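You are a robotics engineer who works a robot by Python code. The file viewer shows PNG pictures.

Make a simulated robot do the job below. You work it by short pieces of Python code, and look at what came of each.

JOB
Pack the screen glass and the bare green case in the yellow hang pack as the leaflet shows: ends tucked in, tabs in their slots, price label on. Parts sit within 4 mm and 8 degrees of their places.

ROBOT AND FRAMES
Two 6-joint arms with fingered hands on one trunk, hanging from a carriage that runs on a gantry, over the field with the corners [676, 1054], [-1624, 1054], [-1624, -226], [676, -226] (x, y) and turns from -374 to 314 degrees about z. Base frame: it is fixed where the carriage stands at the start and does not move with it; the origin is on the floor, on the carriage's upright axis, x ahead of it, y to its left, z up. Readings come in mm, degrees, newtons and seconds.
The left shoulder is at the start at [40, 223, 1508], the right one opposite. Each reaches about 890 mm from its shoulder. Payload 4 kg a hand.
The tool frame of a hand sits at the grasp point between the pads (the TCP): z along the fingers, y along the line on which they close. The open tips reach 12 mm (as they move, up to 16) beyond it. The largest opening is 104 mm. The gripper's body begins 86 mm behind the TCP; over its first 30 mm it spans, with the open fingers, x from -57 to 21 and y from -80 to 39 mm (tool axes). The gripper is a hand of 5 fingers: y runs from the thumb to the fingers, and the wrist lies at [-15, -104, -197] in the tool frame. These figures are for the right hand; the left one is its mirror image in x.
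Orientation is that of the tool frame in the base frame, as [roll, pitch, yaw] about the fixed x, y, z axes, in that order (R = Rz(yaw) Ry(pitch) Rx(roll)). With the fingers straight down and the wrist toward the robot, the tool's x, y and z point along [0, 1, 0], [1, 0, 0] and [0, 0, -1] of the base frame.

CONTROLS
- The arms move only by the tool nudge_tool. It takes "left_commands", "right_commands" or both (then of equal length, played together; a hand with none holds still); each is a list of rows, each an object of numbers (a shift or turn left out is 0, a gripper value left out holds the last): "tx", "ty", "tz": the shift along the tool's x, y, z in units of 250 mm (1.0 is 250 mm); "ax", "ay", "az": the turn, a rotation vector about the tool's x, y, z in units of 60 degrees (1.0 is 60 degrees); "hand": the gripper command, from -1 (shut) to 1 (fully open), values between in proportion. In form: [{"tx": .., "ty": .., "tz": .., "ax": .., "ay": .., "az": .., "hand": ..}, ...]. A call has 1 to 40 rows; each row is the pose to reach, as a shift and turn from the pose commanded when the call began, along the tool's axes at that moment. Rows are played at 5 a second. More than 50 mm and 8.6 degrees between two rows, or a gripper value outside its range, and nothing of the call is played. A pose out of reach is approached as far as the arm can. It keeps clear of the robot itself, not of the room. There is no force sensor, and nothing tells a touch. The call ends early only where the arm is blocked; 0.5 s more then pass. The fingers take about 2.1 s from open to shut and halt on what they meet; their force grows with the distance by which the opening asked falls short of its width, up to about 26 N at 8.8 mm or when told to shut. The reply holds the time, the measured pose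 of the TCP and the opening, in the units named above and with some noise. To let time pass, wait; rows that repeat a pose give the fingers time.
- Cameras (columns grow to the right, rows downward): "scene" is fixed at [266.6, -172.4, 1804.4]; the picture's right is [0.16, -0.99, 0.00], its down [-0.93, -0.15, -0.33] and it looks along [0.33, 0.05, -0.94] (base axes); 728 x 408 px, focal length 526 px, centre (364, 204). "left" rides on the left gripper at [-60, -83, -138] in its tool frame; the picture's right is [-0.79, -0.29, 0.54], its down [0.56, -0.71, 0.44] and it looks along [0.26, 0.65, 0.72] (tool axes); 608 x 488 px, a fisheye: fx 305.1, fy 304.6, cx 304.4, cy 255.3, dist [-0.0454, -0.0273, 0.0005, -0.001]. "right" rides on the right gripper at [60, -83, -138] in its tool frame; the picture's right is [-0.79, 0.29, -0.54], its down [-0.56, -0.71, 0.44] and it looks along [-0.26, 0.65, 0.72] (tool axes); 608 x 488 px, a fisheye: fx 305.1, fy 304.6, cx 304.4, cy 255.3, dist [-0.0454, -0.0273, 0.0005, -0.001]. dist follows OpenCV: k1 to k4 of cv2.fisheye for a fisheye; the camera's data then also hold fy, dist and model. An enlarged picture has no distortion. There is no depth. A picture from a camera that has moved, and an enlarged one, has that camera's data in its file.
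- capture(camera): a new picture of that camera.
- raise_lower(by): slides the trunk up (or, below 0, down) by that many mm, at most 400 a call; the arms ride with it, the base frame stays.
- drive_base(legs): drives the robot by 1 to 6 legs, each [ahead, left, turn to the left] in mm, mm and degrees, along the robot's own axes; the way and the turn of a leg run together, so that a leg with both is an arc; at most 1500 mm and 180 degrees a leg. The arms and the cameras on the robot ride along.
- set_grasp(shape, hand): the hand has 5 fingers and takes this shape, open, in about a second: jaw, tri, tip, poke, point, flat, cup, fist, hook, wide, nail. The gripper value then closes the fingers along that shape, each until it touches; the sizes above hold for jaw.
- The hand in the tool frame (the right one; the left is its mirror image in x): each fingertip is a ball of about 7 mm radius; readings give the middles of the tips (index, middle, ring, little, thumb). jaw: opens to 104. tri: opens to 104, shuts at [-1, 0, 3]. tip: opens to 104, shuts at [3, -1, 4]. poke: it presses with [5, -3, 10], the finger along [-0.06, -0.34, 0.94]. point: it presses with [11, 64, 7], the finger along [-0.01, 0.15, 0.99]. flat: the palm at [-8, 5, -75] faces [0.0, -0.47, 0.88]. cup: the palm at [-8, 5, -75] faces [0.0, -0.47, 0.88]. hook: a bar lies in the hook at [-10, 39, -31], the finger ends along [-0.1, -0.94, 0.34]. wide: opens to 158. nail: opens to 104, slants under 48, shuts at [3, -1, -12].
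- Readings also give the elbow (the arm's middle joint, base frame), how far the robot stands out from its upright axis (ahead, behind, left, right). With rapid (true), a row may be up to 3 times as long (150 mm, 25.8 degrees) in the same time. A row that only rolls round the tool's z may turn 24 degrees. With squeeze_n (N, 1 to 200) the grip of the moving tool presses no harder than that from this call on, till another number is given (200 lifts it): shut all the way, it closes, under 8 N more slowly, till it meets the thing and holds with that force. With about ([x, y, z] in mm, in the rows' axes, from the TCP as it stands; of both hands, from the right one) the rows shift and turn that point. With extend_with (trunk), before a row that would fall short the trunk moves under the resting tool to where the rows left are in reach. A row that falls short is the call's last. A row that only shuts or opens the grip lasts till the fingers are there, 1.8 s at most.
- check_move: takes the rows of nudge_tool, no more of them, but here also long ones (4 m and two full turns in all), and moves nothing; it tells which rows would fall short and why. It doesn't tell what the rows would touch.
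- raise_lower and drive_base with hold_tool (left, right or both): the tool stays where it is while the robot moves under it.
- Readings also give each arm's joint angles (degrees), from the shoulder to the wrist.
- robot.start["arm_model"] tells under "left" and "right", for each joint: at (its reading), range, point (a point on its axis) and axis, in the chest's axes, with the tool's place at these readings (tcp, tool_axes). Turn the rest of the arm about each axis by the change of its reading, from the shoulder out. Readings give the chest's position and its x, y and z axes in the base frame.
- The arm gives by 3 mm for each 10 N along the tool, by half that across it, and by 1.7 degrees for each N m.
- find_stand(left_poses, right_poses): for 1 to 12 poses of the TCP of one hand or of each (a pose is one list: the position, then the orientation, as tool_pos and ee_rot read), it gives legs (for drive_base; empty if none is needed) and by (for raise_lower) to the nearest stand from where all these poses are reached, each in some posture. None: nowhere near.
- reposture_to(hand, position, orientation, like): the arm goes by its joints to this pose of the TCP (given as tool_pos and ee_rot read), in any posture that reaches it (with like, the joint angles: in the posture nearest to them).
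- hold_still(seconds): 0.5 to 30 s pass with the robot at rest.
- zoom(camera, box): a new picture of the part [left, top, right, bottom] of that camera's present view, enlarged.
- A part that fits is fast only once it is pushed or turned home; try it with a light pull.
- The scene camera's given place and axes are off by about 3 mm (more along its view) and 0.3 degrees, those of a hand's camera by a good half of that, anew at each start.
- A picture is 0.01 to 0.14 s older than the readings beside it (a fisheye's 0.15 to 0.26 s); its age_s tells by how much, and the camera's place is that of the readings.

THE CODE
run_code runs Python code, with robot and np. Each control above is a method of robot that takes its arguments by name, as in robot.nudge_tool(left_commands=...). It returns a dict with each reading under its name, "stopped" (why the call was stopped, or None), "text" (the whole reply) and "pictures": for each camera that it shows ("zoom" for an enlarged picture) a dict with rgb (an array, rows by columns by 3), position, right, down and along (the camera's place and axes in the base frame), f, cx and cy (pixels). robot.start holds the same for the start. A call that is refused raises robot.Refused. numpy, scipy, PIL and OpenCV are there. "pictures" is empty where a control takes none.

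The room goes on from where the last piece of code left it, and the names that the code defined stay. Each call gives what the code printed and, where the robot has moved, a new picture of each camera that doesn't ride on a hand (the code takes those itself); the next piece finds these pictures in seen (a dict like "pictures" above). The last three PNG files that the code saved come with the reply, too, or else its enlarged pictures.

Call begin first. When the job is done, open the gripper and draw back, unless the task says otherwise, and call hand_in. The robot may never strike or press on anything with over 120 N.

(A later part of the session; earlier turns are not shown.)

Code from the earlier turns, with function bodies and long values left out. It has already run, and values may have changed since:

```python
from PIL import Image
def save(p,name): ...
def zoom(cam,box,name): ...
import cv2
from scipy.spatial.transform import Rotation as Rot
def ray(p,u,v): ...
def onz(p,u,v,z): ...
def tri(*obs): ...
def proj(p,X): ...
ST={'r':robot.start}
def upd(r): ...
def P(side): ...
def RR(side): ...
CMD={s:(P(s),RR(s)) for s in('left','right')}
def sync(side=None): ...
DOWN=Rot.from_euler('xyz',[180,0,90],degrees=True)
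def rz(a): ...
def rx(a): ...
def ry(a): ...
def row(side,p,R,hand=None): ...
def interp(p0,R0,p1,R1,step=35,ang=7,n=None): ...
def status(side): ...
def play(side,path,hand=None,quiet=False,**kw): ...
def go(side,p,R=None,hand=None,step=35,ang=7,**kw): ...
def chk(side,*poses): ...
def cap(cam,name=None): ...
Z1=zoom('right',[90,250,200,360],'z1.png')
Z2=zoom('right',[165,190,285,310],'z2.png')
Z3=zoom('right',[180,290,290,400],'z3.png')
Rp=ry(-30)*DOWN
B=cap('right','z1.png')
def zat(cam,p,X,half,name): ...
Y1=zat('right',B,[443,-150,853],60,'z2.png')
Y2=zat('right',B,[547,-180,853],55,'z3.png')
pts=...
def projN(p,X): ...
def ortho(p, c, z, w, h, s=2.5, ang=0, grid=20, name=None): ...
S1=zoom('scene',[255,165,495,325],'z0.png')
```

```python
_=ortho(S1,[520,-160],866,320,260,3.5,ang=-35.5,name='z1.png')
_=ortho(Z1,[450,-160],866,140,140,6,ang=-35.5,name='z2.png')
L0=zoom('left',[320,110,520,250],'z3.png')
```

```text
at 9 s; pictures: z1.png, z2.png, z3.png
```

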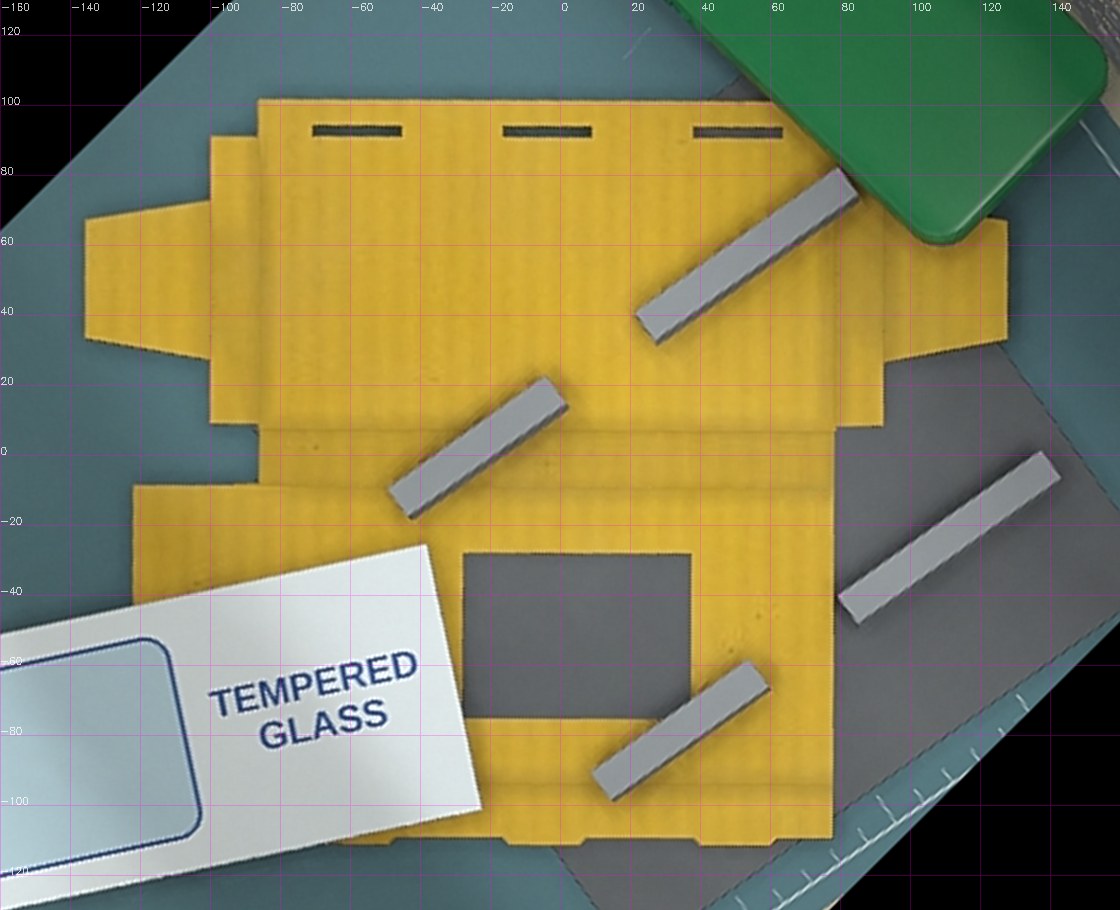

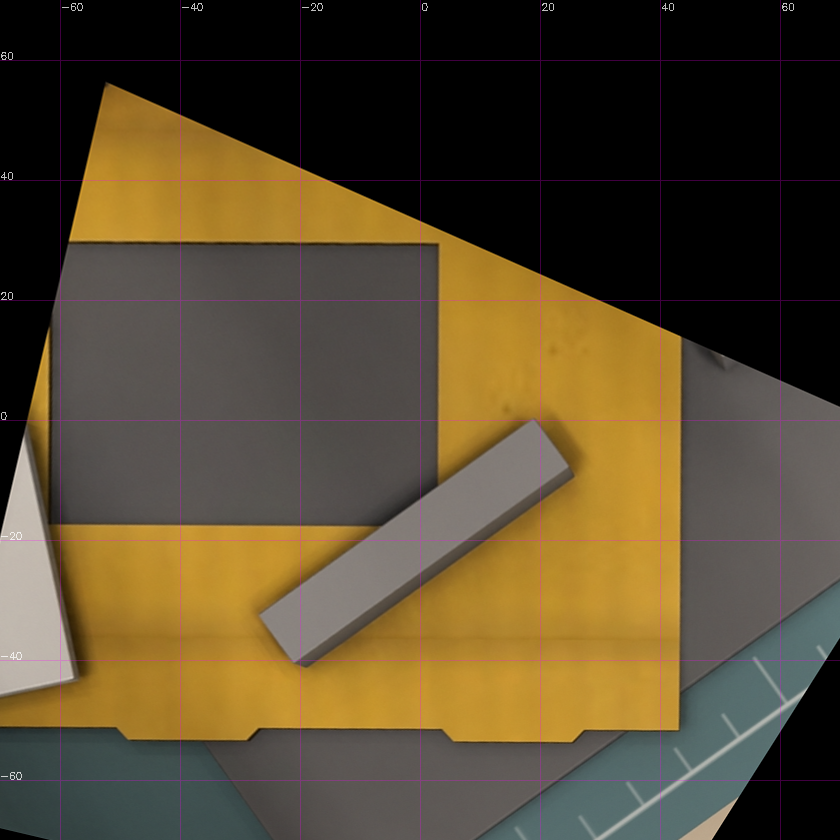

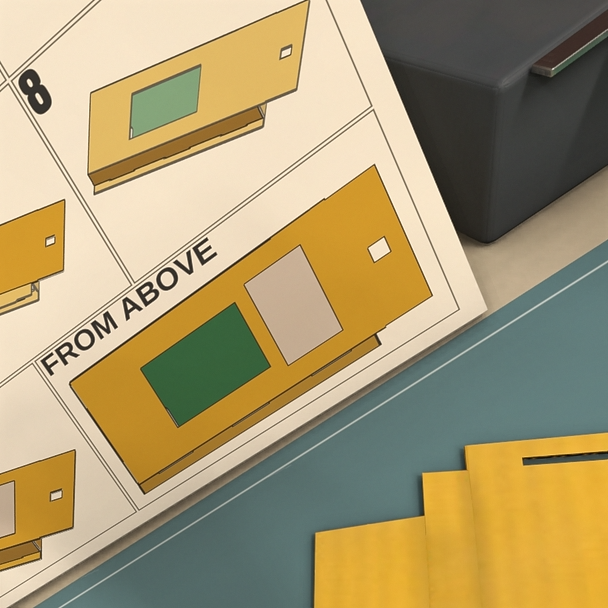

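```python
go('left',[600,20,1080],DOWN)
try:
    r=upd(robot.reposture_to(hand='left',position=[450,200,1100],orientation=[180,0,90],like=[0,10,0,113,-5,-75,-5])); sync('left'); print(r['text'])
except robot.Refused as e: print(e)
zoom('scene',[195,75,320,145],'z1.png')
zoom('scene',[300,90,425,160],'z2.png')
```

```text
t: 11.3
left_tool_pos: [622.2, 9.8, 984.6]
left_ee_rot: [-180.0, -0.1, 90.1]
left_grip_width: 103.6
left_shape: jaw
left_fingertips: [[-10.8, 57.4, 3.0], [11.2, 59.0, 4.4], [31.5, 58.8, 0.0], [54.4, 54.5, -18.5], [-0.4, -59.2, 1.8]]
left_joint angles: [28.0, -15.0, 0.0, 59.1, 160.8, 51.3, -170.1]
left_elbow: [223.0, 133.3, 1228.5]
left hand out of reach, approached as far as the arm can: row 1 (row 1: the arm would meet the robot's body; short by 31.0 mm and 0.0 degrees)
right_tool_pos: [447.6, -418.6, 1101.5]
right_ee_rot: [179.8, -0.1, 90.1]
right_grip_width: 96.8
right_shape: jaw
right_fingertips: [[10.9, 57.3, 4.0], [-10.3, 59.1, 4.6], [-31.0, 58.6, 1.0], [-55.0, 55.6, -17.7], [0.3, -59.2, 0.7]]
right_joint angles: [-9.1, 41.5, 0.0, 116.9, 30.3, -65.8, 19.1]
right_elbow: [31.6, -448.6, 1246.6]
left joints allow a turn about the tool's z of: [0.0, 0.0]
trunk travel left (down, up): [-681.0, 119.0]
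robot x, y, heading: [0.9, -2.4, 0.0]
stands out: [699.0, 94.0, 291.0, 528.0]
chest position: [1.0, 0.8, 1507.6]
chest axes: [[1.0, 0.0, 0.0], [0.0, 1.0, 0.0], [0.0, 0.0, 1.0]]
it found no way there; nothing moved
at 12 s; pictures: scene, z1.png, z2.png
```

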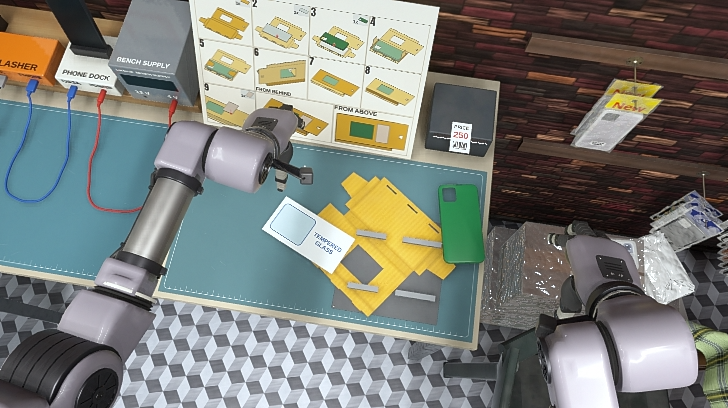

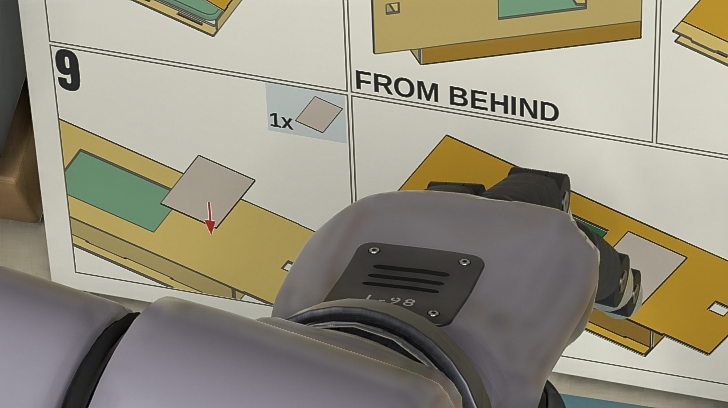

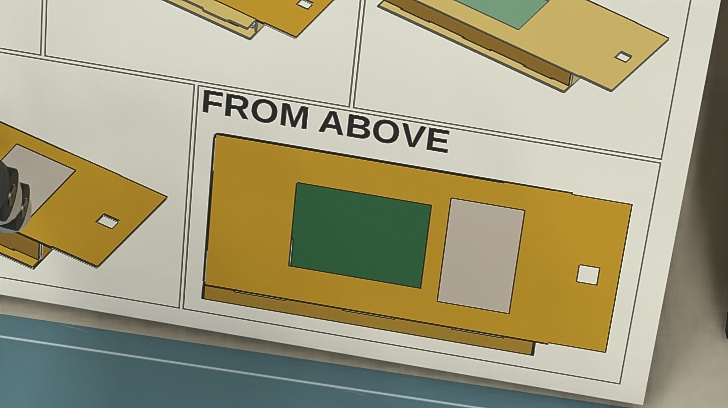

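```python
from scipy.optimize import least_squares
AM=robot.start['arm_model']
def fk(side,q,full=False):
    m=AM[side]; R=Rot.identity(); t=np.zeros(3); pts=[]
    for i in range(7):
        p=np.array(m['point'][i]); pts.append(R.apply(p)+t)
        a=np.array(m['axis'][i])
        if np.linalg.norm(a)<.5: continue
        Ri=Rot.from_rotvec(a/np.linalg.norm(a)*np.radians(q[i]-m['at'][i]))
        t=t+R.apply(p-Ri.apply(p)); R=R*Ri
    pos=R.apply(m['tcp'])+t; Rt=R*Rot.from_matrix(np.array(m['tool_axes']).T)
    return (pos,Rt,pts) if full else (pos,Rt)
def chest():
    r=ST['r']; return np.array(r['chest position']),Rot.from_matrix(np.array(r['chest axes']).T)
def ik(side,p,R,q0=None,ch=None):
    c,Rc=ch if ch is not None else chest()
    pl=Rc.inv().apply(np.array(p,float)-c); Rl=Rc.inv()*R
    if q0 is None: q0=ST['r'][side+'_joint angles']
    idx=[0,1,3,4,5,6]; rg=np.array(AM[side]['range'])[idx]
    def f(x):
        q=np.zeros(7);q[idx]=x;a,b=fk(side,q); return np.r_[a-pl,(b*Rl.inv()).as_rotvec()*200]
    s=least_squares(f,np.clip(np.array(q0)[idx],rg[:,0]+.01,rg[:,1]-.01),bounds=(rg[:,0],rg[:,1]),max_nfev=60)
    q=np.zeros(7);q[idx]=s.x; return q,float(np.linalg.norm(s.fun))
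for s in('left','right'):
    a,b=fk(s,ST['r'][s+'_joint angles']); print(a+chest()[0],P(s),b.as_euler('xyz',degrees=True))
for p in ([622,60,985],[622,120,1000],[600,200,1050],[500,250,1050],[450,200,1100]):
    print(p,ik('left',p,DOWN),ik('left',p,DOWN,[0,10,0,113,-5,-75,-5]))
    chk('left',(p,DOWN))
```

```text
[624.   10.5 984.4] [622.2   9.8 984.6] [179.9  -0.   90.1]
[ 450.2 -419.1 1101.2] [ 447.6 -418.6 1101.5] [179.9  -0.1  90.1]
[622, 60, 985] (array([  25.7,  -11. ,    0. ,   64.2,  164. ,   53.5, -172. ]), 7.743031500675879) (array([ 26.3, -22.4,   0. ,  54.6, -30.6, -47.4,  17.4]), 4.740545840613317e-13)
left hand would fall short: row 1 (row 1: joint 4, 6 at its end (1 is at the shoulder); short by 19.0 mm and 1.0 degrees; the last pose is in reach with the trunk moved by 100.0 mm; with extend_with the robot looks for a place from which the rows are in reach)
left fingertips at the last pose, as now bent (base frame): [[678.0, 49.0, 981.0], [679.0, 70.0, 980.0], [679.0, 91.0, 984.0], [675.0, 115.0, 1002.0], [561.0, 60.0, 982.0]]
[622, 120, 1000] (array([  24. ,   -7.1,    0. ,   70.9,  164. ,   57.9, -172. ]), 24.500216690301098) (array([ 24.4, -17.3,   0. ,  64.4, -21.3, -53.2,   9.3]), 5.288487091981888e-13)
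left hand would fall short: row 1 (row 1: joint 4, 6 at its end (1 is at the shoulder); short by 77.0 mm and 1.0 degrees; the last pose is in reach with the trunk moved by 100.0 mm; with extend_with the robot looks for a place from which the rows are in reach)
left fingertips at the last pose, as now bent (base frame): [[678.0, 109.0, 996.0], [679.0, 130.0, 995.0], [679.0, 151.0, 999.0], [675.0, 175.0, 1017.0], [561.0, 120.0, 997.0]]
[600, 200, 1050] (array([  19.5,   -1.7,    0. ,   87.4,  164. ,   69. , -172. ]), 49.88436846911174) (array([ 20.5, -10. ,   0. ,  83.4, -10.4, -67. ,   1.2]), 4.3568297234090733e-13)
left hand would fall short: row 1 (row 1: joint 4, 6 at its end (1 is at the shoulder); short by 174.0 mm and 1.0 degrees; another posture of the arm reaches the last pose; with extend_with the robot looks for a place from which the rows are in reach)
left fingertips at the last pose, as now bent (base frame): [[656.0, 189.0, 1046.0], [657.0, 210.0, 1045.0], [657.0, 231.0, 1049.0], [653.0, 255.0, 1067.0], [539.0, 200.0, 1047.0]]
[500, 250, 1050] (array([   2.6,    3. ,    0. ,  109.3,  164. ,   73.6, -172. ]), 65.88645578907095) (array([  4.3,  -4.3,   0. , 106.3,  -3.7, -73.6,  -1.2]), 1.3131113883725536e-12)
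left hand would fall short: row 1 (row 1: the arm would meet the robot's body; short by 276.0 mm and 0.0 degrees; another posture of the arm reaches the last pose; with extend_with the robot looks for a place from which the rows are in reach)
left fingertips at the last pose, as now bent (base frame): [[556.0, 239.0, 1046.0], [557.0, 260.0, 1045.0], [557.0, 281.0, 1049.0], [553.0, 305.0, 1067.0], [439.0, 250.0, 1047.0]]
[450, 200, 1100] (array([  -3.3,   -2.4,    0. ,  124.7,  164. ,   82.5, -172. ]), 57.604139607653785) (array([ -0. , -19.1,   0. , 120. , -15.3, -81.7,  -9.5]), 8.763738794302892e-13)
left hand would fall short: row 1 (row 1: the arm would meet the robot's body; short by 282.0 mm and 0.0 degrees; the last pose is in reach with the trunk moved by -100.0 mm; with extend_with the robot looks for a place from which the rows are in reach)
left fingertips at the last pose, as now bent (base frame): [[506.0, 189.0, 1096.0], [507.0, 210.0, 1095.0], [507.0, 231.0, 1099.0], [503.0, 255.0, 1117.0], [389.0, 200.0, 1097.0]]
at 15 s; pictures: scene
```

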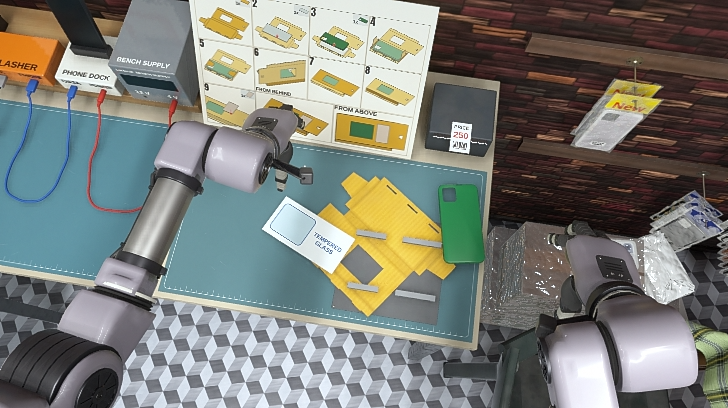

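```python
upd(robot.raise_lower(by=100)); upd(robot.drive_base(legs=[[-250,0,0]])); sync(); status('left'); status('right')
print(chest()[0])
c=chest()[0]
for tgt in ([520,330,-480],[550,300,-450],[600,250,-480]):
    p=c+np.array(tgt); q,e=ik('left',p,DOWN,[0,10,0,113,-5,-75,-5]); print(p,q,e)
    try:
        r=upd(robot.reposture_to(hand='left',position=p.tolist(),orientation=[180,0,90],like=q.tolist())); sync('left'); status('left'); break
    except robot.Refused as e: print(e)
```

```text
left pos [ 377.9    7.9 1083.7] rot [179.9   0.   89.8] w 103.6 err [0. 0. 0.] J [  27.8  -15.     0.    59.4  160.9   51.5 -170.2] t 20.5
right pos [ 203.1 -422.  1201.5] rot [180.   -0.1  89.8] w 96.8 err [0. 0. 0.] J [ -9.1  41.6   0.  117.   30.4 -65.9  19.2] t 20.5
[-244.1    0.4 1606.9]
[ 275.9  330.4 1126.9] [  6.1  10.8   0.   98.6   9.8 -67.6   2. ] 4.162136253166906e-13
left pos [ 275.5  330.9 1126.5] rot [179.9   0.   90. ] w 103.7 err [0. 0. 0.] J [  6.1  10.8   0.   98.7   9.8 -67.5   2. ] t 24.5
at 25 s; pictures: scene
```

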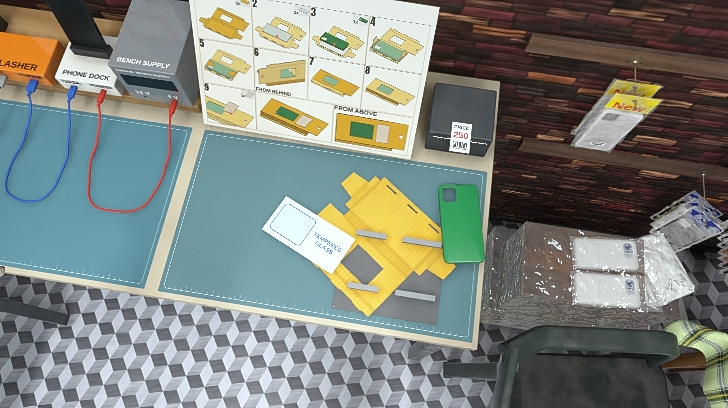

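```python
S0=cap('scene')
LF1=zoom('scene',[195,85,335,145],'z1.png')
LF2=zoom('scene',[325,100,420,160],'z2.png')
LF3=zoom('scene',[245,0,375,65],'z3.png')
_=ortho(S0,[620,-50],864,800,640,1.3,grid=50,name='z4.png')
```

```text
at 27 s; pictures: z2.png, z3.png, z4.png
```

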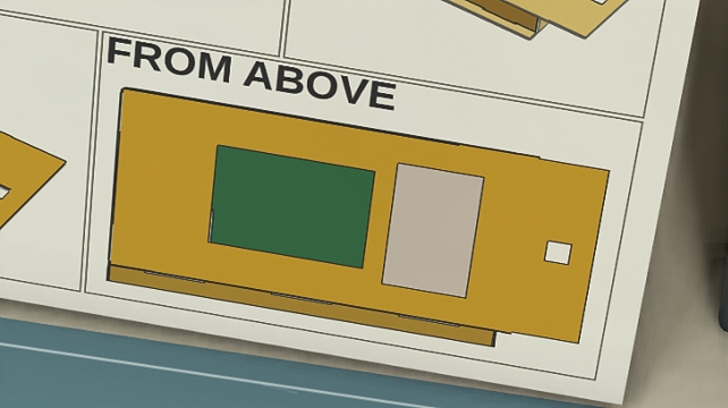

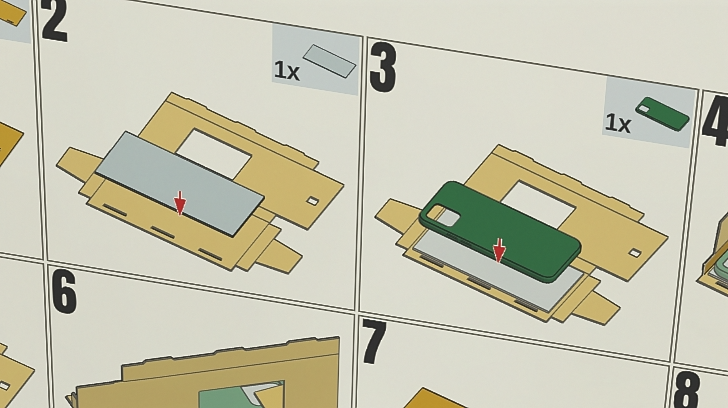

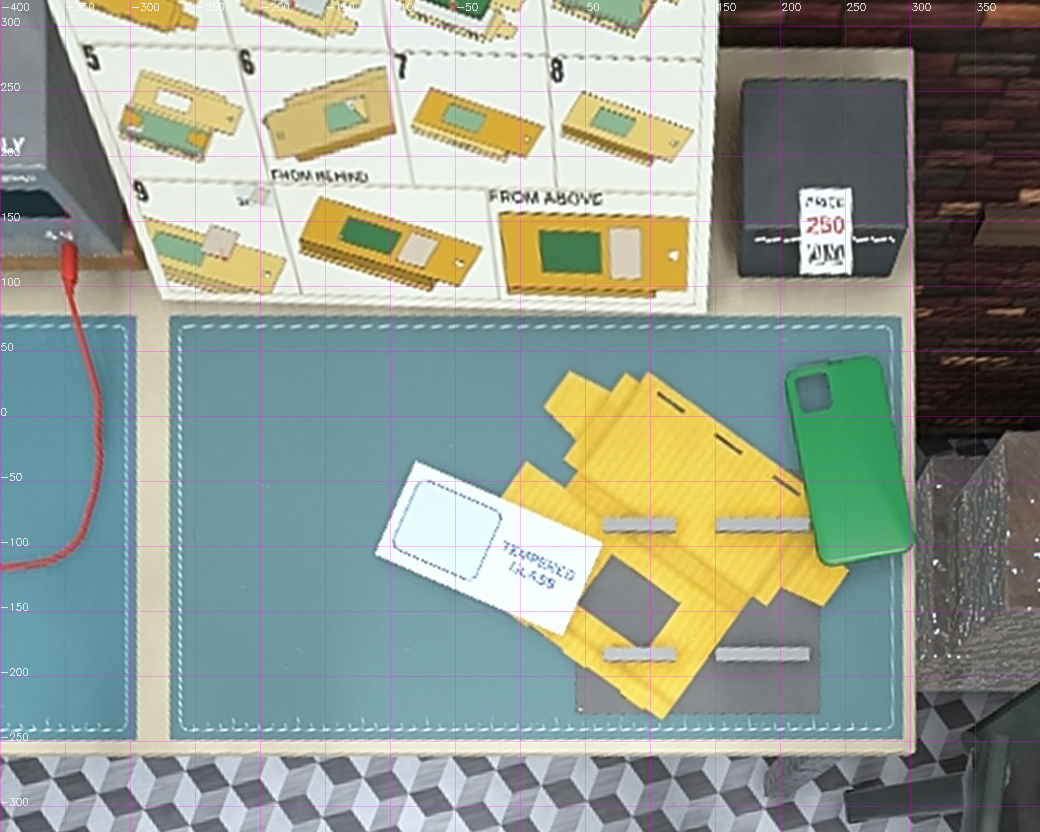

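```python
def grip(side,h,n=1,**kw):
    p,R=CMD[side]; return play(side,[(p,R,h)]*n,quiet=True,**kw)
def tips(side,world=False):
    t=np.array(ST['r'][side+'_fingertips']); return RR(side).apply(t)+P(side) if world else t
upd(robot.set_grasp(shape='nail',hand='right'))
ims=[]
for h in (1,0.5,0,-0.2,-0.5,-0.8,-1):
    grip('right',h,2); print(h,ST['r']['right_grip_width'],tips('right').tolist())
    if h in (0.5,-0.2,-1): ims.append(zoom('right',[200,170,440,450],'z0.png')['rgb'])
Image.fromarray(np.hstack(ims)).save('z1.png')
import os; os.remove('z0.png')
```

```text
1 94.9 [[10.9, 57.2, 3.3], [-9.9, -3.9, -46.8], [-26.7, -7.7, -55.0], [-42.0, -10.1, -60.9], [0.3, -59.2, 0.7]]
0.5 82.0 [[10.6, 45.6, 4.8], [-9.9, -3.9, -46.8], [-26.5, -6.7, -54.9], [-42.4, -10.2, -61.9], [-0.3, -46.9, 3.5]]
0 51.8 [[8.7, 32.3, -9.1], [-9.9, -3.9, -46.8], [-25.6, -7.3, -56.5], [-42.4, -10.2, -61.9], [-0.1, -34.1, -9.6]]
-0.2 40.3 [[7.6, 26.5, -11.2], [-9.9, -3.9, -46.8], [-26.1, -7.3, -54.6], [-42.4, -10.2, -61.9], [0.2, -28.2, -13.7]]
-0.5 25.3 [[8.5, 18.9, -11.9], [-9.9, -3.9, -46.8], [-26.1, -7.3, -54.6], [-42.4, -10.2, -61.9], [1.1, -20.9, -13.0]]
-0.8 10.5 [[6.8, 10.9, -12.0], [-9.9, -3.9, -46.8], [-26.1, -7.3, -54.6], [-41.9, -10.0, -60.6], [1.3, -12.4, -12.6]]
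-1 0.2 [[6.1, 0.7, -12.8], [-10.2, -4.0, -51.1], [-25.4, -7.2, -59.2], [-41.9, -10.2, -65.6], [-1.6, -4.6, -15.7]]
at 40 s; pictures: scene, z1.png
```

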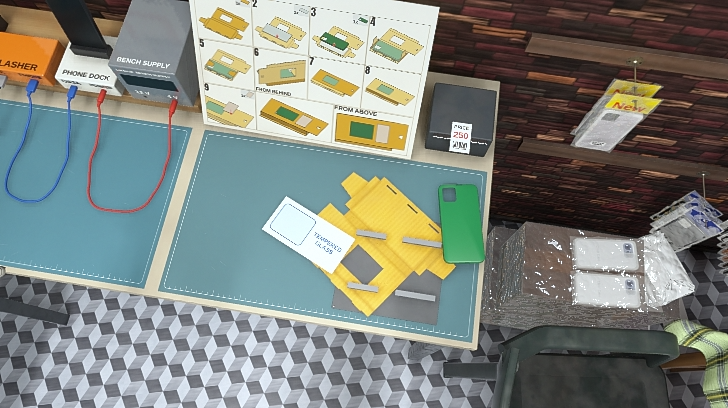

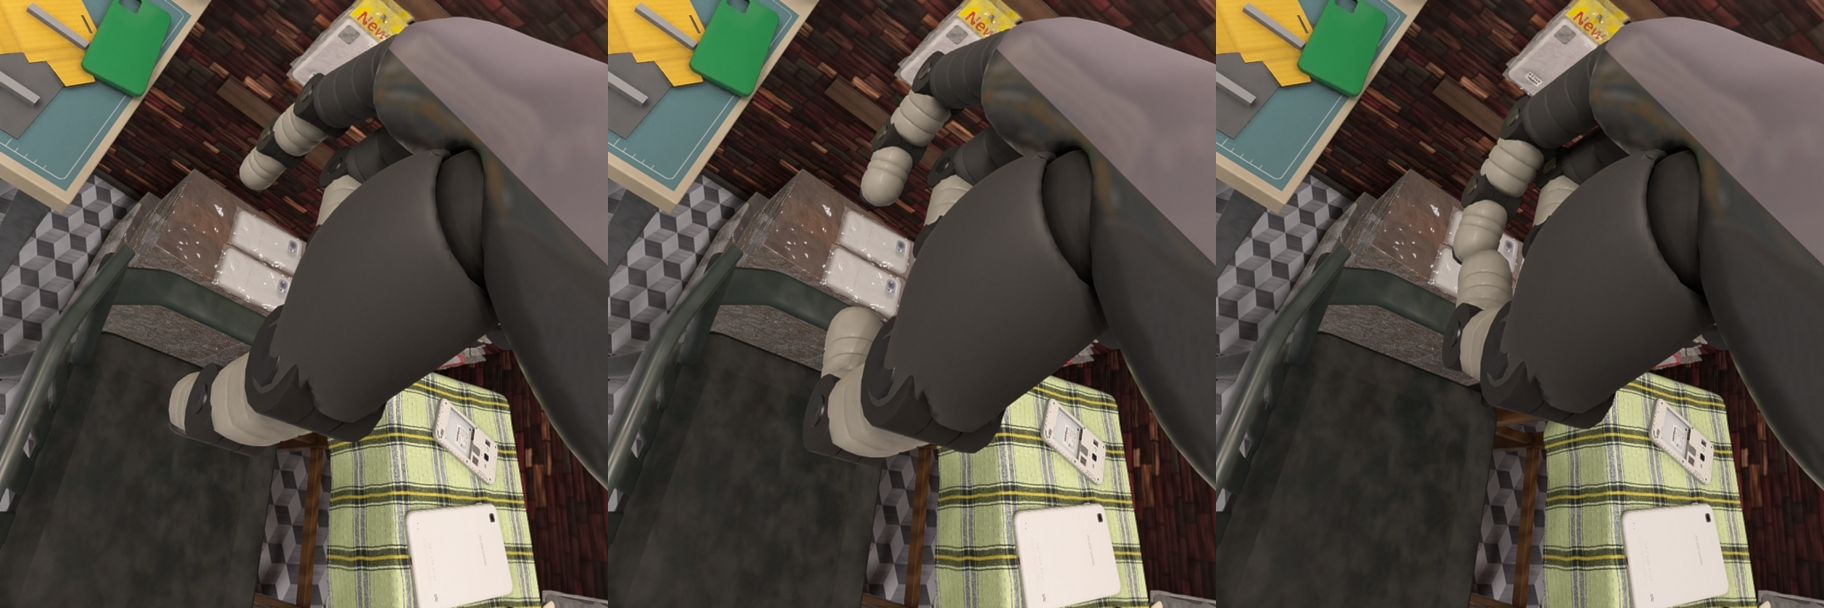

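```python
def H(yaw,pitch=0,roll=0):
    # yaw: heading of the tool's y axis; pitch>0: fingers point forward; roll about the heading axis
    return rz(yaw)*ry(-pitch)*rx(roll)*DOWN
ch0=(np.array([0,0,1507.6]),Rot.identity())
for x in (350,450,550):
  for y in (0,-100,-200):
    out=[];q0=[0,10,0,100,0,-60,0]
    for yaw in (-90,-60,-30,0,30,60,90,120,150):
        q,e=ik('right',[x,y,875],H(yaw),[0,15,0,90,yaw*-.3,-50,-yaw*.5],ch0)
        out.append(f"{yaw}:{'ok' if e<1 else 'X'}({q[1]:.0f},{q[4]:.0f},{q[5]:.0f})")
    print(x,y,' '.join(out))
```

```text
350 0 -90:X(-23,-40,-69) -60:X(-23,-108,-36) -30:X(-23,-115,-20) 0:X(-23,2,-34) 30:X(-23,14,-47) 60:X(-23,16,-63) 90:ok(-23,14,-80) 120:ok(-23,11,-92) 150:X(-23,6,-98)
350 -100 -90:X(-23,-56,-78) -60:X(-23,-74,-47) -30:X(-23,-75,-28) 0:X(-23,-18,-34) 30:ok(-19,6,-49) 60:ok(-12,22,-68) 90:ok(-10,27,-85) 120:ok(-12,21,-99) 150:ok(-16,7,-106)
350 -200 -90:ok(-21,-61,-76) -60:ok(-20,-63,-56) -30:ok(-17,-47,-39) 0:ok(-12,-10,-38) 30:ok(-3,20,-51) 60:ok(4,38,-68) 90:ok(5,42,-87) 120:ok(1,33,-102) 150:ok(-5,15,-110)
450 0 -90:X(-23,-44,-64) -60:X(-23,-85,-50) -30:X(-23,-96,-30) 0:X(-23,-22,-30) 30:X(-23,2,-43) 60:ok(-21,12,-59) 90:ok(-18,21,-73) 120:ok(-18,22,-76) 150:X(-21,12,-80)
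450 -100 -90:X(-23,-57,-77) -60:X(-23,-68,-59) -30:X(-23,-63,-41) 0:ok(-22,-29,-36) 30:ok(-16,6,-48) 60:ok(-10,24,-65) 90:ok(-8,30,-80) 120:ok(-9,26,-89) 150:X(-12,14,-85)
450 -200 -90:ok(-18,-56,-77) -60:ok(-17,-59,-59) -30:ok(-14,-45,-43) 0:ok(-10,-11,-40) 30:ok(-2,20,-52) 60:ok(3,38,-68) 90:ok(4,41,-84) 120:ok(1,32,-93) 150:X(-4,17,-89)
550 0 -90:X(-23,-50,-58) -60:X(-23,-73,-47) -30:X(-23,-85,-39) 0:X(-23,-59,-26) 30:ok(-22,-7,-33) 60:ok(-17,21,-46) 90:X(-15,31,-54) 120:X(-16,25,-66) 150:X(-19,13,-73)
550 -100 -90:X(-22,-55,-66) -60:ok(-20,-69,-56) -30:ok(-19,-63,-42) 0:ok(-17,-31,-33) 30:ok(-12,8,-43) 60:ok(-8,29,-56) 90:X(-6,37,-62) 120:X(-8,28,-72) 150:X(-12,15,-79)
550 -200 -90:X(-14,-53,-64) -60:ok(-13,-58,-56) -30:ok(-11,-46,-41) 0:ok(-8,-12,-37) 30:ok(-2,22,-47) 60:ok(3,40,-61) 90:X(3,41,-67) 120:X(-0,31,-76) 150:X(-4,16,-82)
at 40 s; pictures: none, as the robot has not moved
```

```python
upd(robot.set_grasp(shape='poke',hand='right'))
upd(robot.drive_base(legs=[[250,0,0]])); upd(robot.raise_lower(by=-100)); sync(); status('right'); status('left'); print(tips('right'))
def tipgo(side,i,X,R,**kw):
    # bring the middle of fingertip i to X
    off=TIP[side] if i is None else tips(side)[i]
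    return go(side,np.array(X,float)-R.apply(off),R,**kw)
Rk=H(30)
tipgo('right',0,[432,-245,930],Rk)
tipgo('right',0,[432,-245,890],Rk)
print(tips('right',True))
C=cap('right','z1.png')
zoom('scene',[370,250,470,320],'z2.png')
```

```text
right pos [ 450.8 -425.  1102.5] rot [179.9   0.   89.6] w 0.2 err [0. 0. 0.] J [ -9.1  41.7   0.  117.2  30.4 -66.   19.3] t 47.5
left pos [ 527.1  328.3 1027.6] rot [179.8   0.   89.8] w 103.7 err [0. 0. 0.] J [  6.   10.8   0.   98.7   9.9 -67.5   1.9] t 47.5
[[  5.2  -0.5   3.5]
 [ -9.9  -3.7 -47. ]
 [-25.7  -6.8 -54.8]
 [-42.2  -9.7 -62.4]
 [  6.3  -3.1 -40.3]]
right pos [ 436.9 -248.2  932.4] rot [-179.9    0.1  119.9] w 0.2 err [ 1.9  1.1 -1.1] J [ -5.1   4.7   0.   98.8  24.3 -61.9 -34. ] t 49.5
right pos [ 435.7 -247.9  890.3] rot [-179.9    0.   119.8] w 0.2 err [ 0.7  1.4 -3.2] J [ -4.1   4.2   0.   90.1  25.9 -55.  -37.9] t 50.3
[[ 432.7 -243.6  886.8]
 [ 437.5 -258.3  937.3]
 [ 442.7 -273.5  945.1]
 [ 448.3 -289.3  952.7]
 [ 429.5 -244.1  930.5]]
at 50 s; pictures: scene, z1.png, z2.png
```

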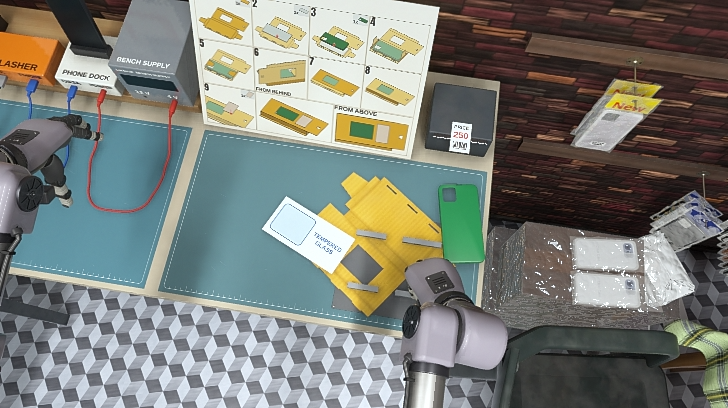

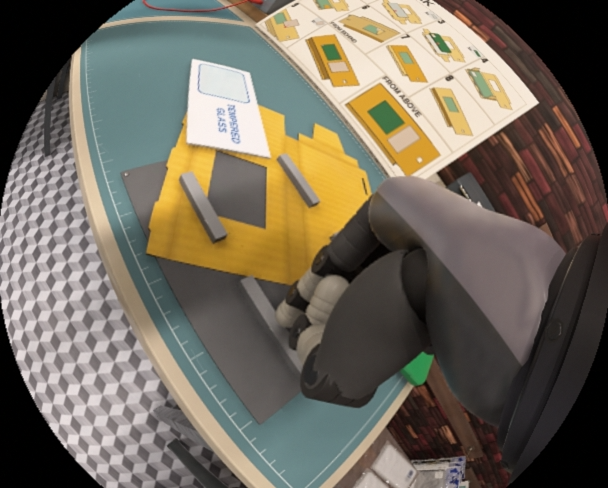

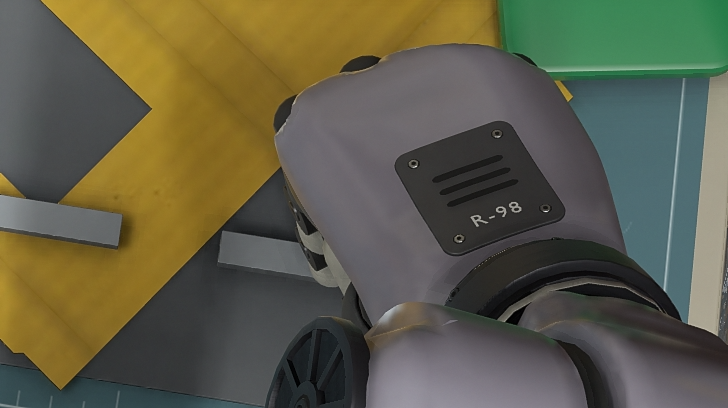

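```python
def probe(side,i,d,n,lim=2.5):
    d=np.array(d,float); u=d/np.linalg.norm(d)
    upd(robot.hold_still(seconds=0.5)); e0=(P(side)-CMD[side][0])@u; t0=tips(side)[i].copy()
    print('start',tips(side,True)[i],'e0',round(e0,1))
    for k in range(n):
        p,R=CMD[side]; play(side,[(p+d,R)],quiet=True)
        e=(P(side)-CMD[side][0])@u-e0; df=R.apply(tips(side)[i]-t0)
        print(k,'tip',tips(side,True)[i],'lag',round(e,1),'finger',df)
        if -(e+df@u)>lim: break
probe('right',0,[0,0,-1.5],12)
```

```text
start [ 432.4 -243.6  886.8] e0 3.2
0 tip [ 432.4 -244.   886. ] lag -0.7 finger [0. 0. 0.]
1 tip [ 432.6 -243.9  886. ] lag -2.2 finger [0. 0. 0.]
2 tip [ 433.5 -244.1  885.2] lag -2.9 finger [0. 0. 0.]
at 52 s; pictures: scene
```

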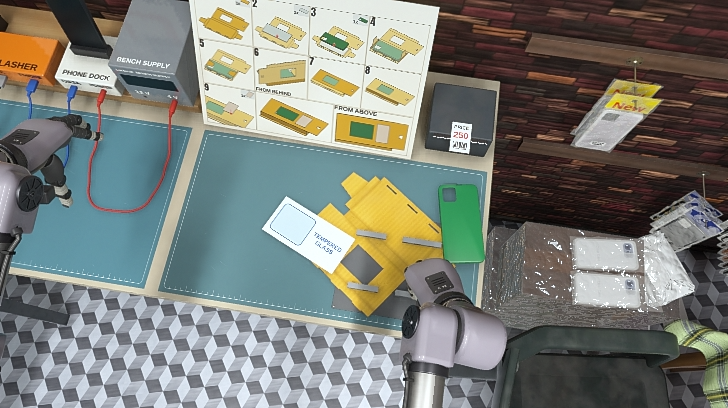

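```python
zoom('right',[230,260,340,370],'z1.png')
probe('right',0,[0,0,-1.5],8,lim=3.5)
zoom('right',[230,260,340,370],'z2.png')
print(ST['r']['text'])
```

```text
start [ 433.7 -244.1  885.3] e0 0.2
0 tip [ 432.6 -243.2  882.4] lag 1.4 finger [0. 0. 0.]
1 tip [ 432.4 -243.6  881.8] lag 0.5 finger [0. 0. 0.]
2 tip [ 432.7 -243.1  880. ] lag 0.8 finger [0. 0. 0.]
3 tip [ 432.3 -243.4  879.9] lag -0.6 finger [0. 0. 0.]
4 tip [ 433.3 -242.7  876.5] lag 1.3 finger [0. 0. 0.]
5 tip [ 433.  -243.5  878. ] lag -0.9 finger [-0.6 -0.6  0.8]
6 tip [ 433.3 -242.5  878. ] lag -2.7 finger [-0.9 -0.6  0.5]
7 tip [ 433.3 -242.6  877.8] lag -4.0 finger [-0.9 -0.6  0.5]
t: 56.5
left_tool_pos: [527.2, 328.4, 1027.3]
left_ee_rot: [179.8, 0.0, 89.8]
left_grip_width: 103.7
left_shape: jaw
left_fingertips: [[-10.8, 57.4, 3.0], [11.2, 59.0, 4.4], [31.5, 58.8, 0.0], [54.4, 54.5, -18.5], [-0.4, -59.2, 1.8]]
left_joint angles: [6.1, 10.8, 0.0, 98.6, 9.9, -67.5, 1.9]
left_elbow: [114.4, 285.9, 1173.5]
right_tool_pos: [437.2, -246.2, 880.8]
right_ee_rot: [179.8, -0.2, 119.8]
right_grip_width: 0.2
right_shape: poke
right_fingertips: [[5.1, -1.6, 3.0], [-9.9, -3.7, -47.0], [-25.7, -6.8, -54.8], [-42.2, -9.7, -62.4], [6.2, -3.6, -41.1]]
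right_joint angles: [-3.6, 4.1, 0.0, 87.7, 26.7, -53.2, -38.9]
right_elbow: [55.9, -249.2, 1162.7]
right joints allow a turn about the tool's z of: [70.0, -140.0]
trunk travel left (down, up): [-679.0, 121.0]
robot x, y, heading: [8.3, -1.4, -0.5]
stands out: [595.0, 94.0, 395.0, 359.0]
chest position: [5.7, -0.6, 1506.6]
chest axes: [[1.0, -0.008, 0.0002], [0.008, 1.0, 0.0002], [-0.0002, -0.0002, 1.0]]
at 56 s; pictures: scene, z1.png, z2.png
```

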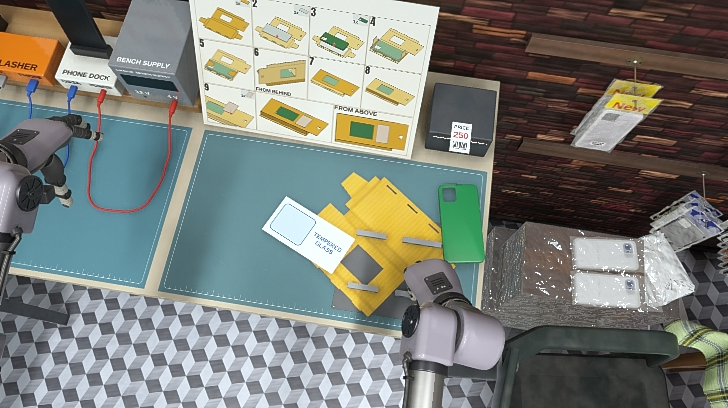

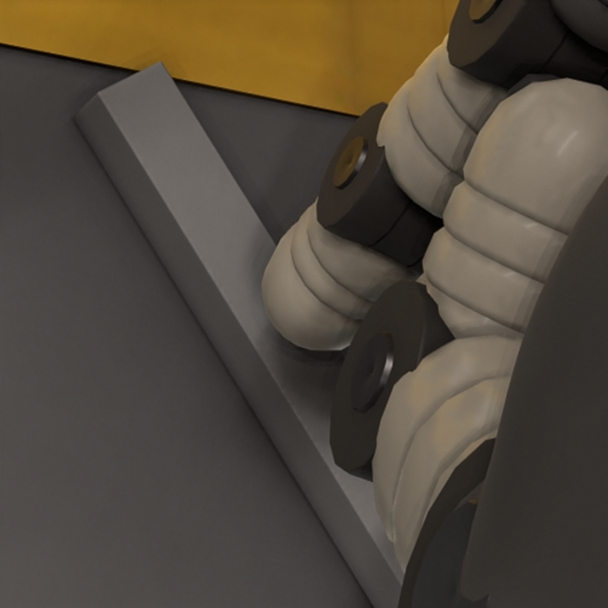

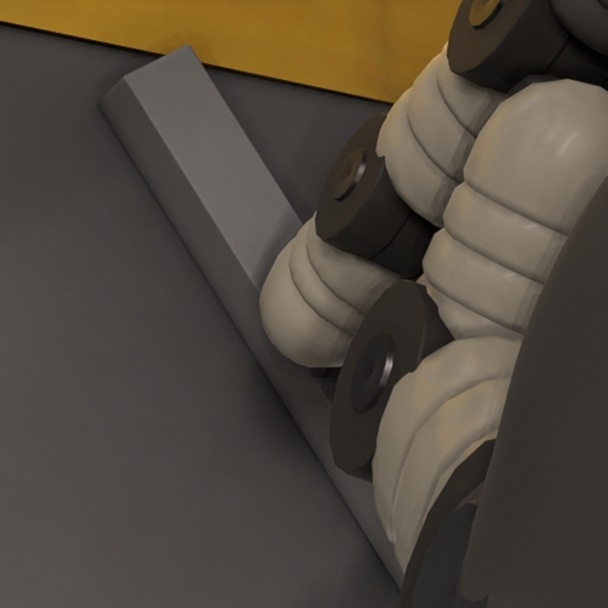

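```python
p,R=CMD['right']; go('right',p+[0,0,25])
tipgo('right',0,[500,-195,895],Rk)
tipgo('right',0,[500,-195,878],Rk)
probe('right',0,[0,0,-1.5],10,lim=3)
a=cap('right'); sa=zoom('scene',[255,165,495,325],'z1.png')
p,R=CMD['right']; go('right',p+[0,10,0],step=2)
print(tips('right',True)[0],tips('right')[0])
sb=zoom('scene',[255,165,495,325],'z2.png')
```

```text
right pos [ 435.4 -247.4  899.1] rot [-179.9    0.1  119.7] w 0.2 err [ 0.4  1.9 -2.9] J [ -4.6   4.3   0.   92.3  25.4 -56.5 -36.9] t 57.2
right pos [ 500.2 -196.4  896.5] rot [-179.8    0.   119.7] w 0.2 err [-2.7  2.5 -1.6] J [  6.6  -3.2   0.   79.4  18.  -54.9 -37.1] t 58.3
right pos [ 503.8 -195.6  880.2] rot [-179.9    0.   119.7] w 0.2 err [ 0.9  3.3 -0.9] J [  7.7  -2.9   0.   75.   19.2 -51.7 -38.5] t 58.9
start [ 500.6 -191.3  877.9] e0 0.9
0 tip [ 498.6 -192.6  877.1] lag -0.7 finger [0. 0. 0.]
1 tip [ 500.4 -193.1  874.6] lag 0.3 finger [0. 0. 0.]
2 tip [ 500.5 -192.1  874.2] lag -0.8 finger [0. 0. 0.]
3 tip [ 499.9 -192.6  871.9] lag 0.0 finger [0. 0. 0.]
4 tip [ 500.5 -194.   871. ] lag -1.2 finger [-0.3 -0.6 -0.6]
5 tip [ 502.  -193.7  871.4] lag -3.1 finger [-0.3 -0.6 -0.6]
6 tip [ 500.  -193.1  871.7] lag -4.7 finger [-1.9 -1.  -0.4]
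right pos [ 504.3 -189.   873.3] rot [-179.9    0.1  119.7] w 0.2 err [ 1.4 -0.1  2.7] J [  8.2  -4.    0.   72.9  18.3 -50.  -38.8] t 64.4
[ 501.6 -185.8  870. ] [ 4.1 -0.8  3.3]
at 64 s; pictures: scene, z1.png, z2.png
```

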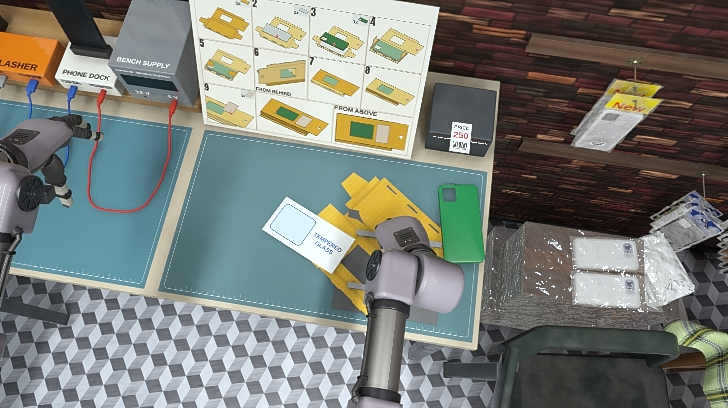

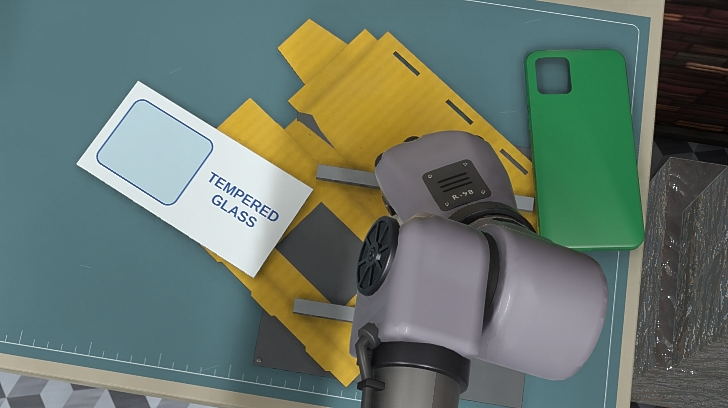

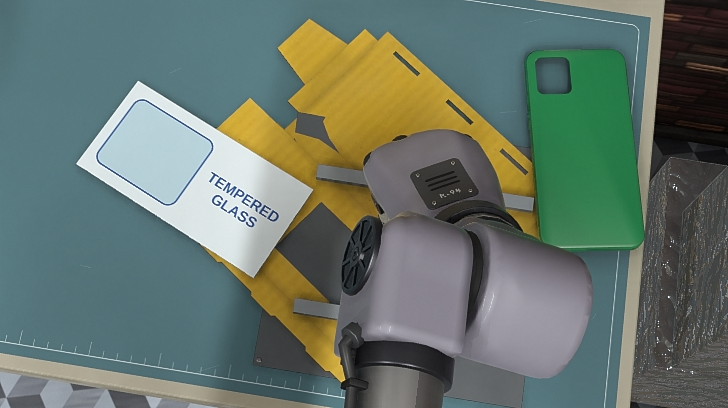

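```python
a=cap('right','z1.png')
p,R=CMD['right']; go('right',p+[0,0,40])
b=cap('right')
zat('right',b,[560,-110,865],60,'z2.png')
sb=zoom('scene',[255,165,495,325],'z3.png')
```

```text
right pos [ 503.7 -185.4  910.9] rot [-179.8    0.   119.7] w 0.2 err [0.8 3.5 0.3] J [  6.3  -4.8   0.   81.9  15.8 -56.8 -36.1] t 65.2
at 65 s; pictures: scene, z1.png, z2.png, z3.png
```

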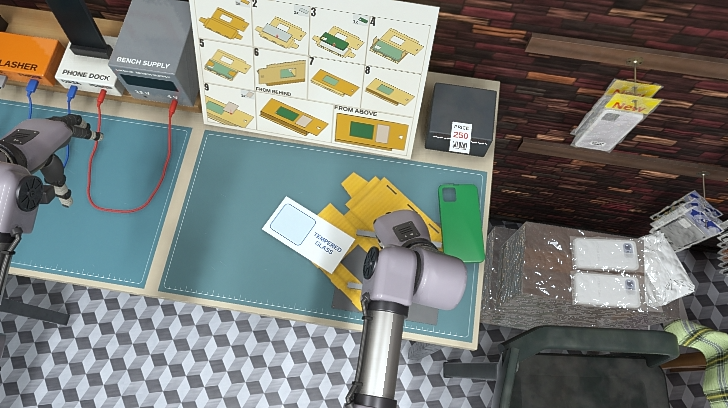

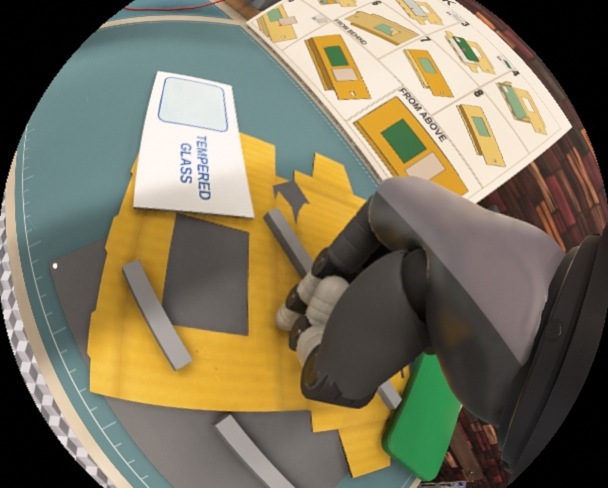

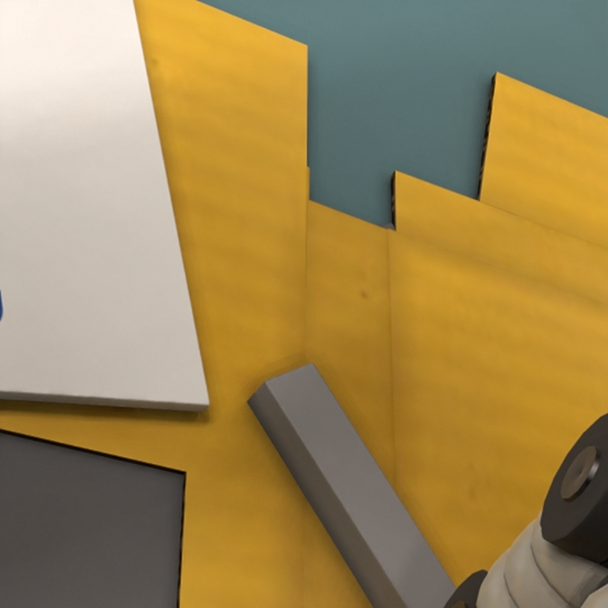

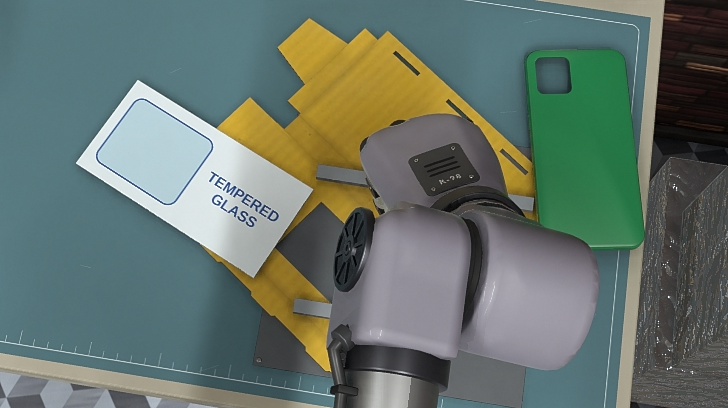

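```python
go('right',[470,-300,1000],H(45))
go('left',[400,420,1080],H(0))
upd(robot.set_grasp(shape='tri',hand='right'))
upd(robot.drive_base(legs=[[150,-30,0]])); sync(); print(chest()[0])
print(ik('right',[582,-303,875],H(99)), ik('right',[582,-303,960],H(99)))
go('right',[582,-303,960],H(99),hand=1)
upd(robot.hold_still(seconds=0.5))
print(tips('right'))
a=cap('right','z1.png')
_=ortho(a,[582,-303],872,240,240,3,name='z2.png')
```

```text
right pos [ 469.2 -297.8  999. ] rot [180.   -0.2 135. ] w 0.2 err [-0.8  2.2 -1. ] J [  2.9  18.2   0.  100.3  43.5 -75.  -42.5] t 66.7
left pos [ 401.3  417.7 1079.3] rot [179.8   0.   89.8] w 103.7 err [ 1.3 -2.3 -0.7] J [-25.3  50.7   0.  122.   26.4 -53.4  30.9] t 68.3
[ 155.5  -31.  1507.1]
(array([  18.5,   10.6,    0. ,   60.1,   45.9,  -89.9, -108.3]), 3.575535666963441e-13) (array([  13.5,   13.6,    0. ,   82.9,   50.4, -101.9,  -94.9]), 2.7525375388232465e-13)
right pos [ 581.8 -302.3  958.1] rot [ 179.8   -0.1 -171. ] w 98.4 err [-0.2  0.7 -1.9] J [  13.2   13.4    0.    83.    50.4 -101.8  -94.8] t 72.9
[[ 11.2  58.    3.1]
 [ -9.9  59.    4. ]
 [-25.7  -6.8 -54.8]
 [-42.2  -9.7 -62.4]
 [ -0.1 -60.    1.4]]
at 73 s; pictures: scene, z1.png, z2.png
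```

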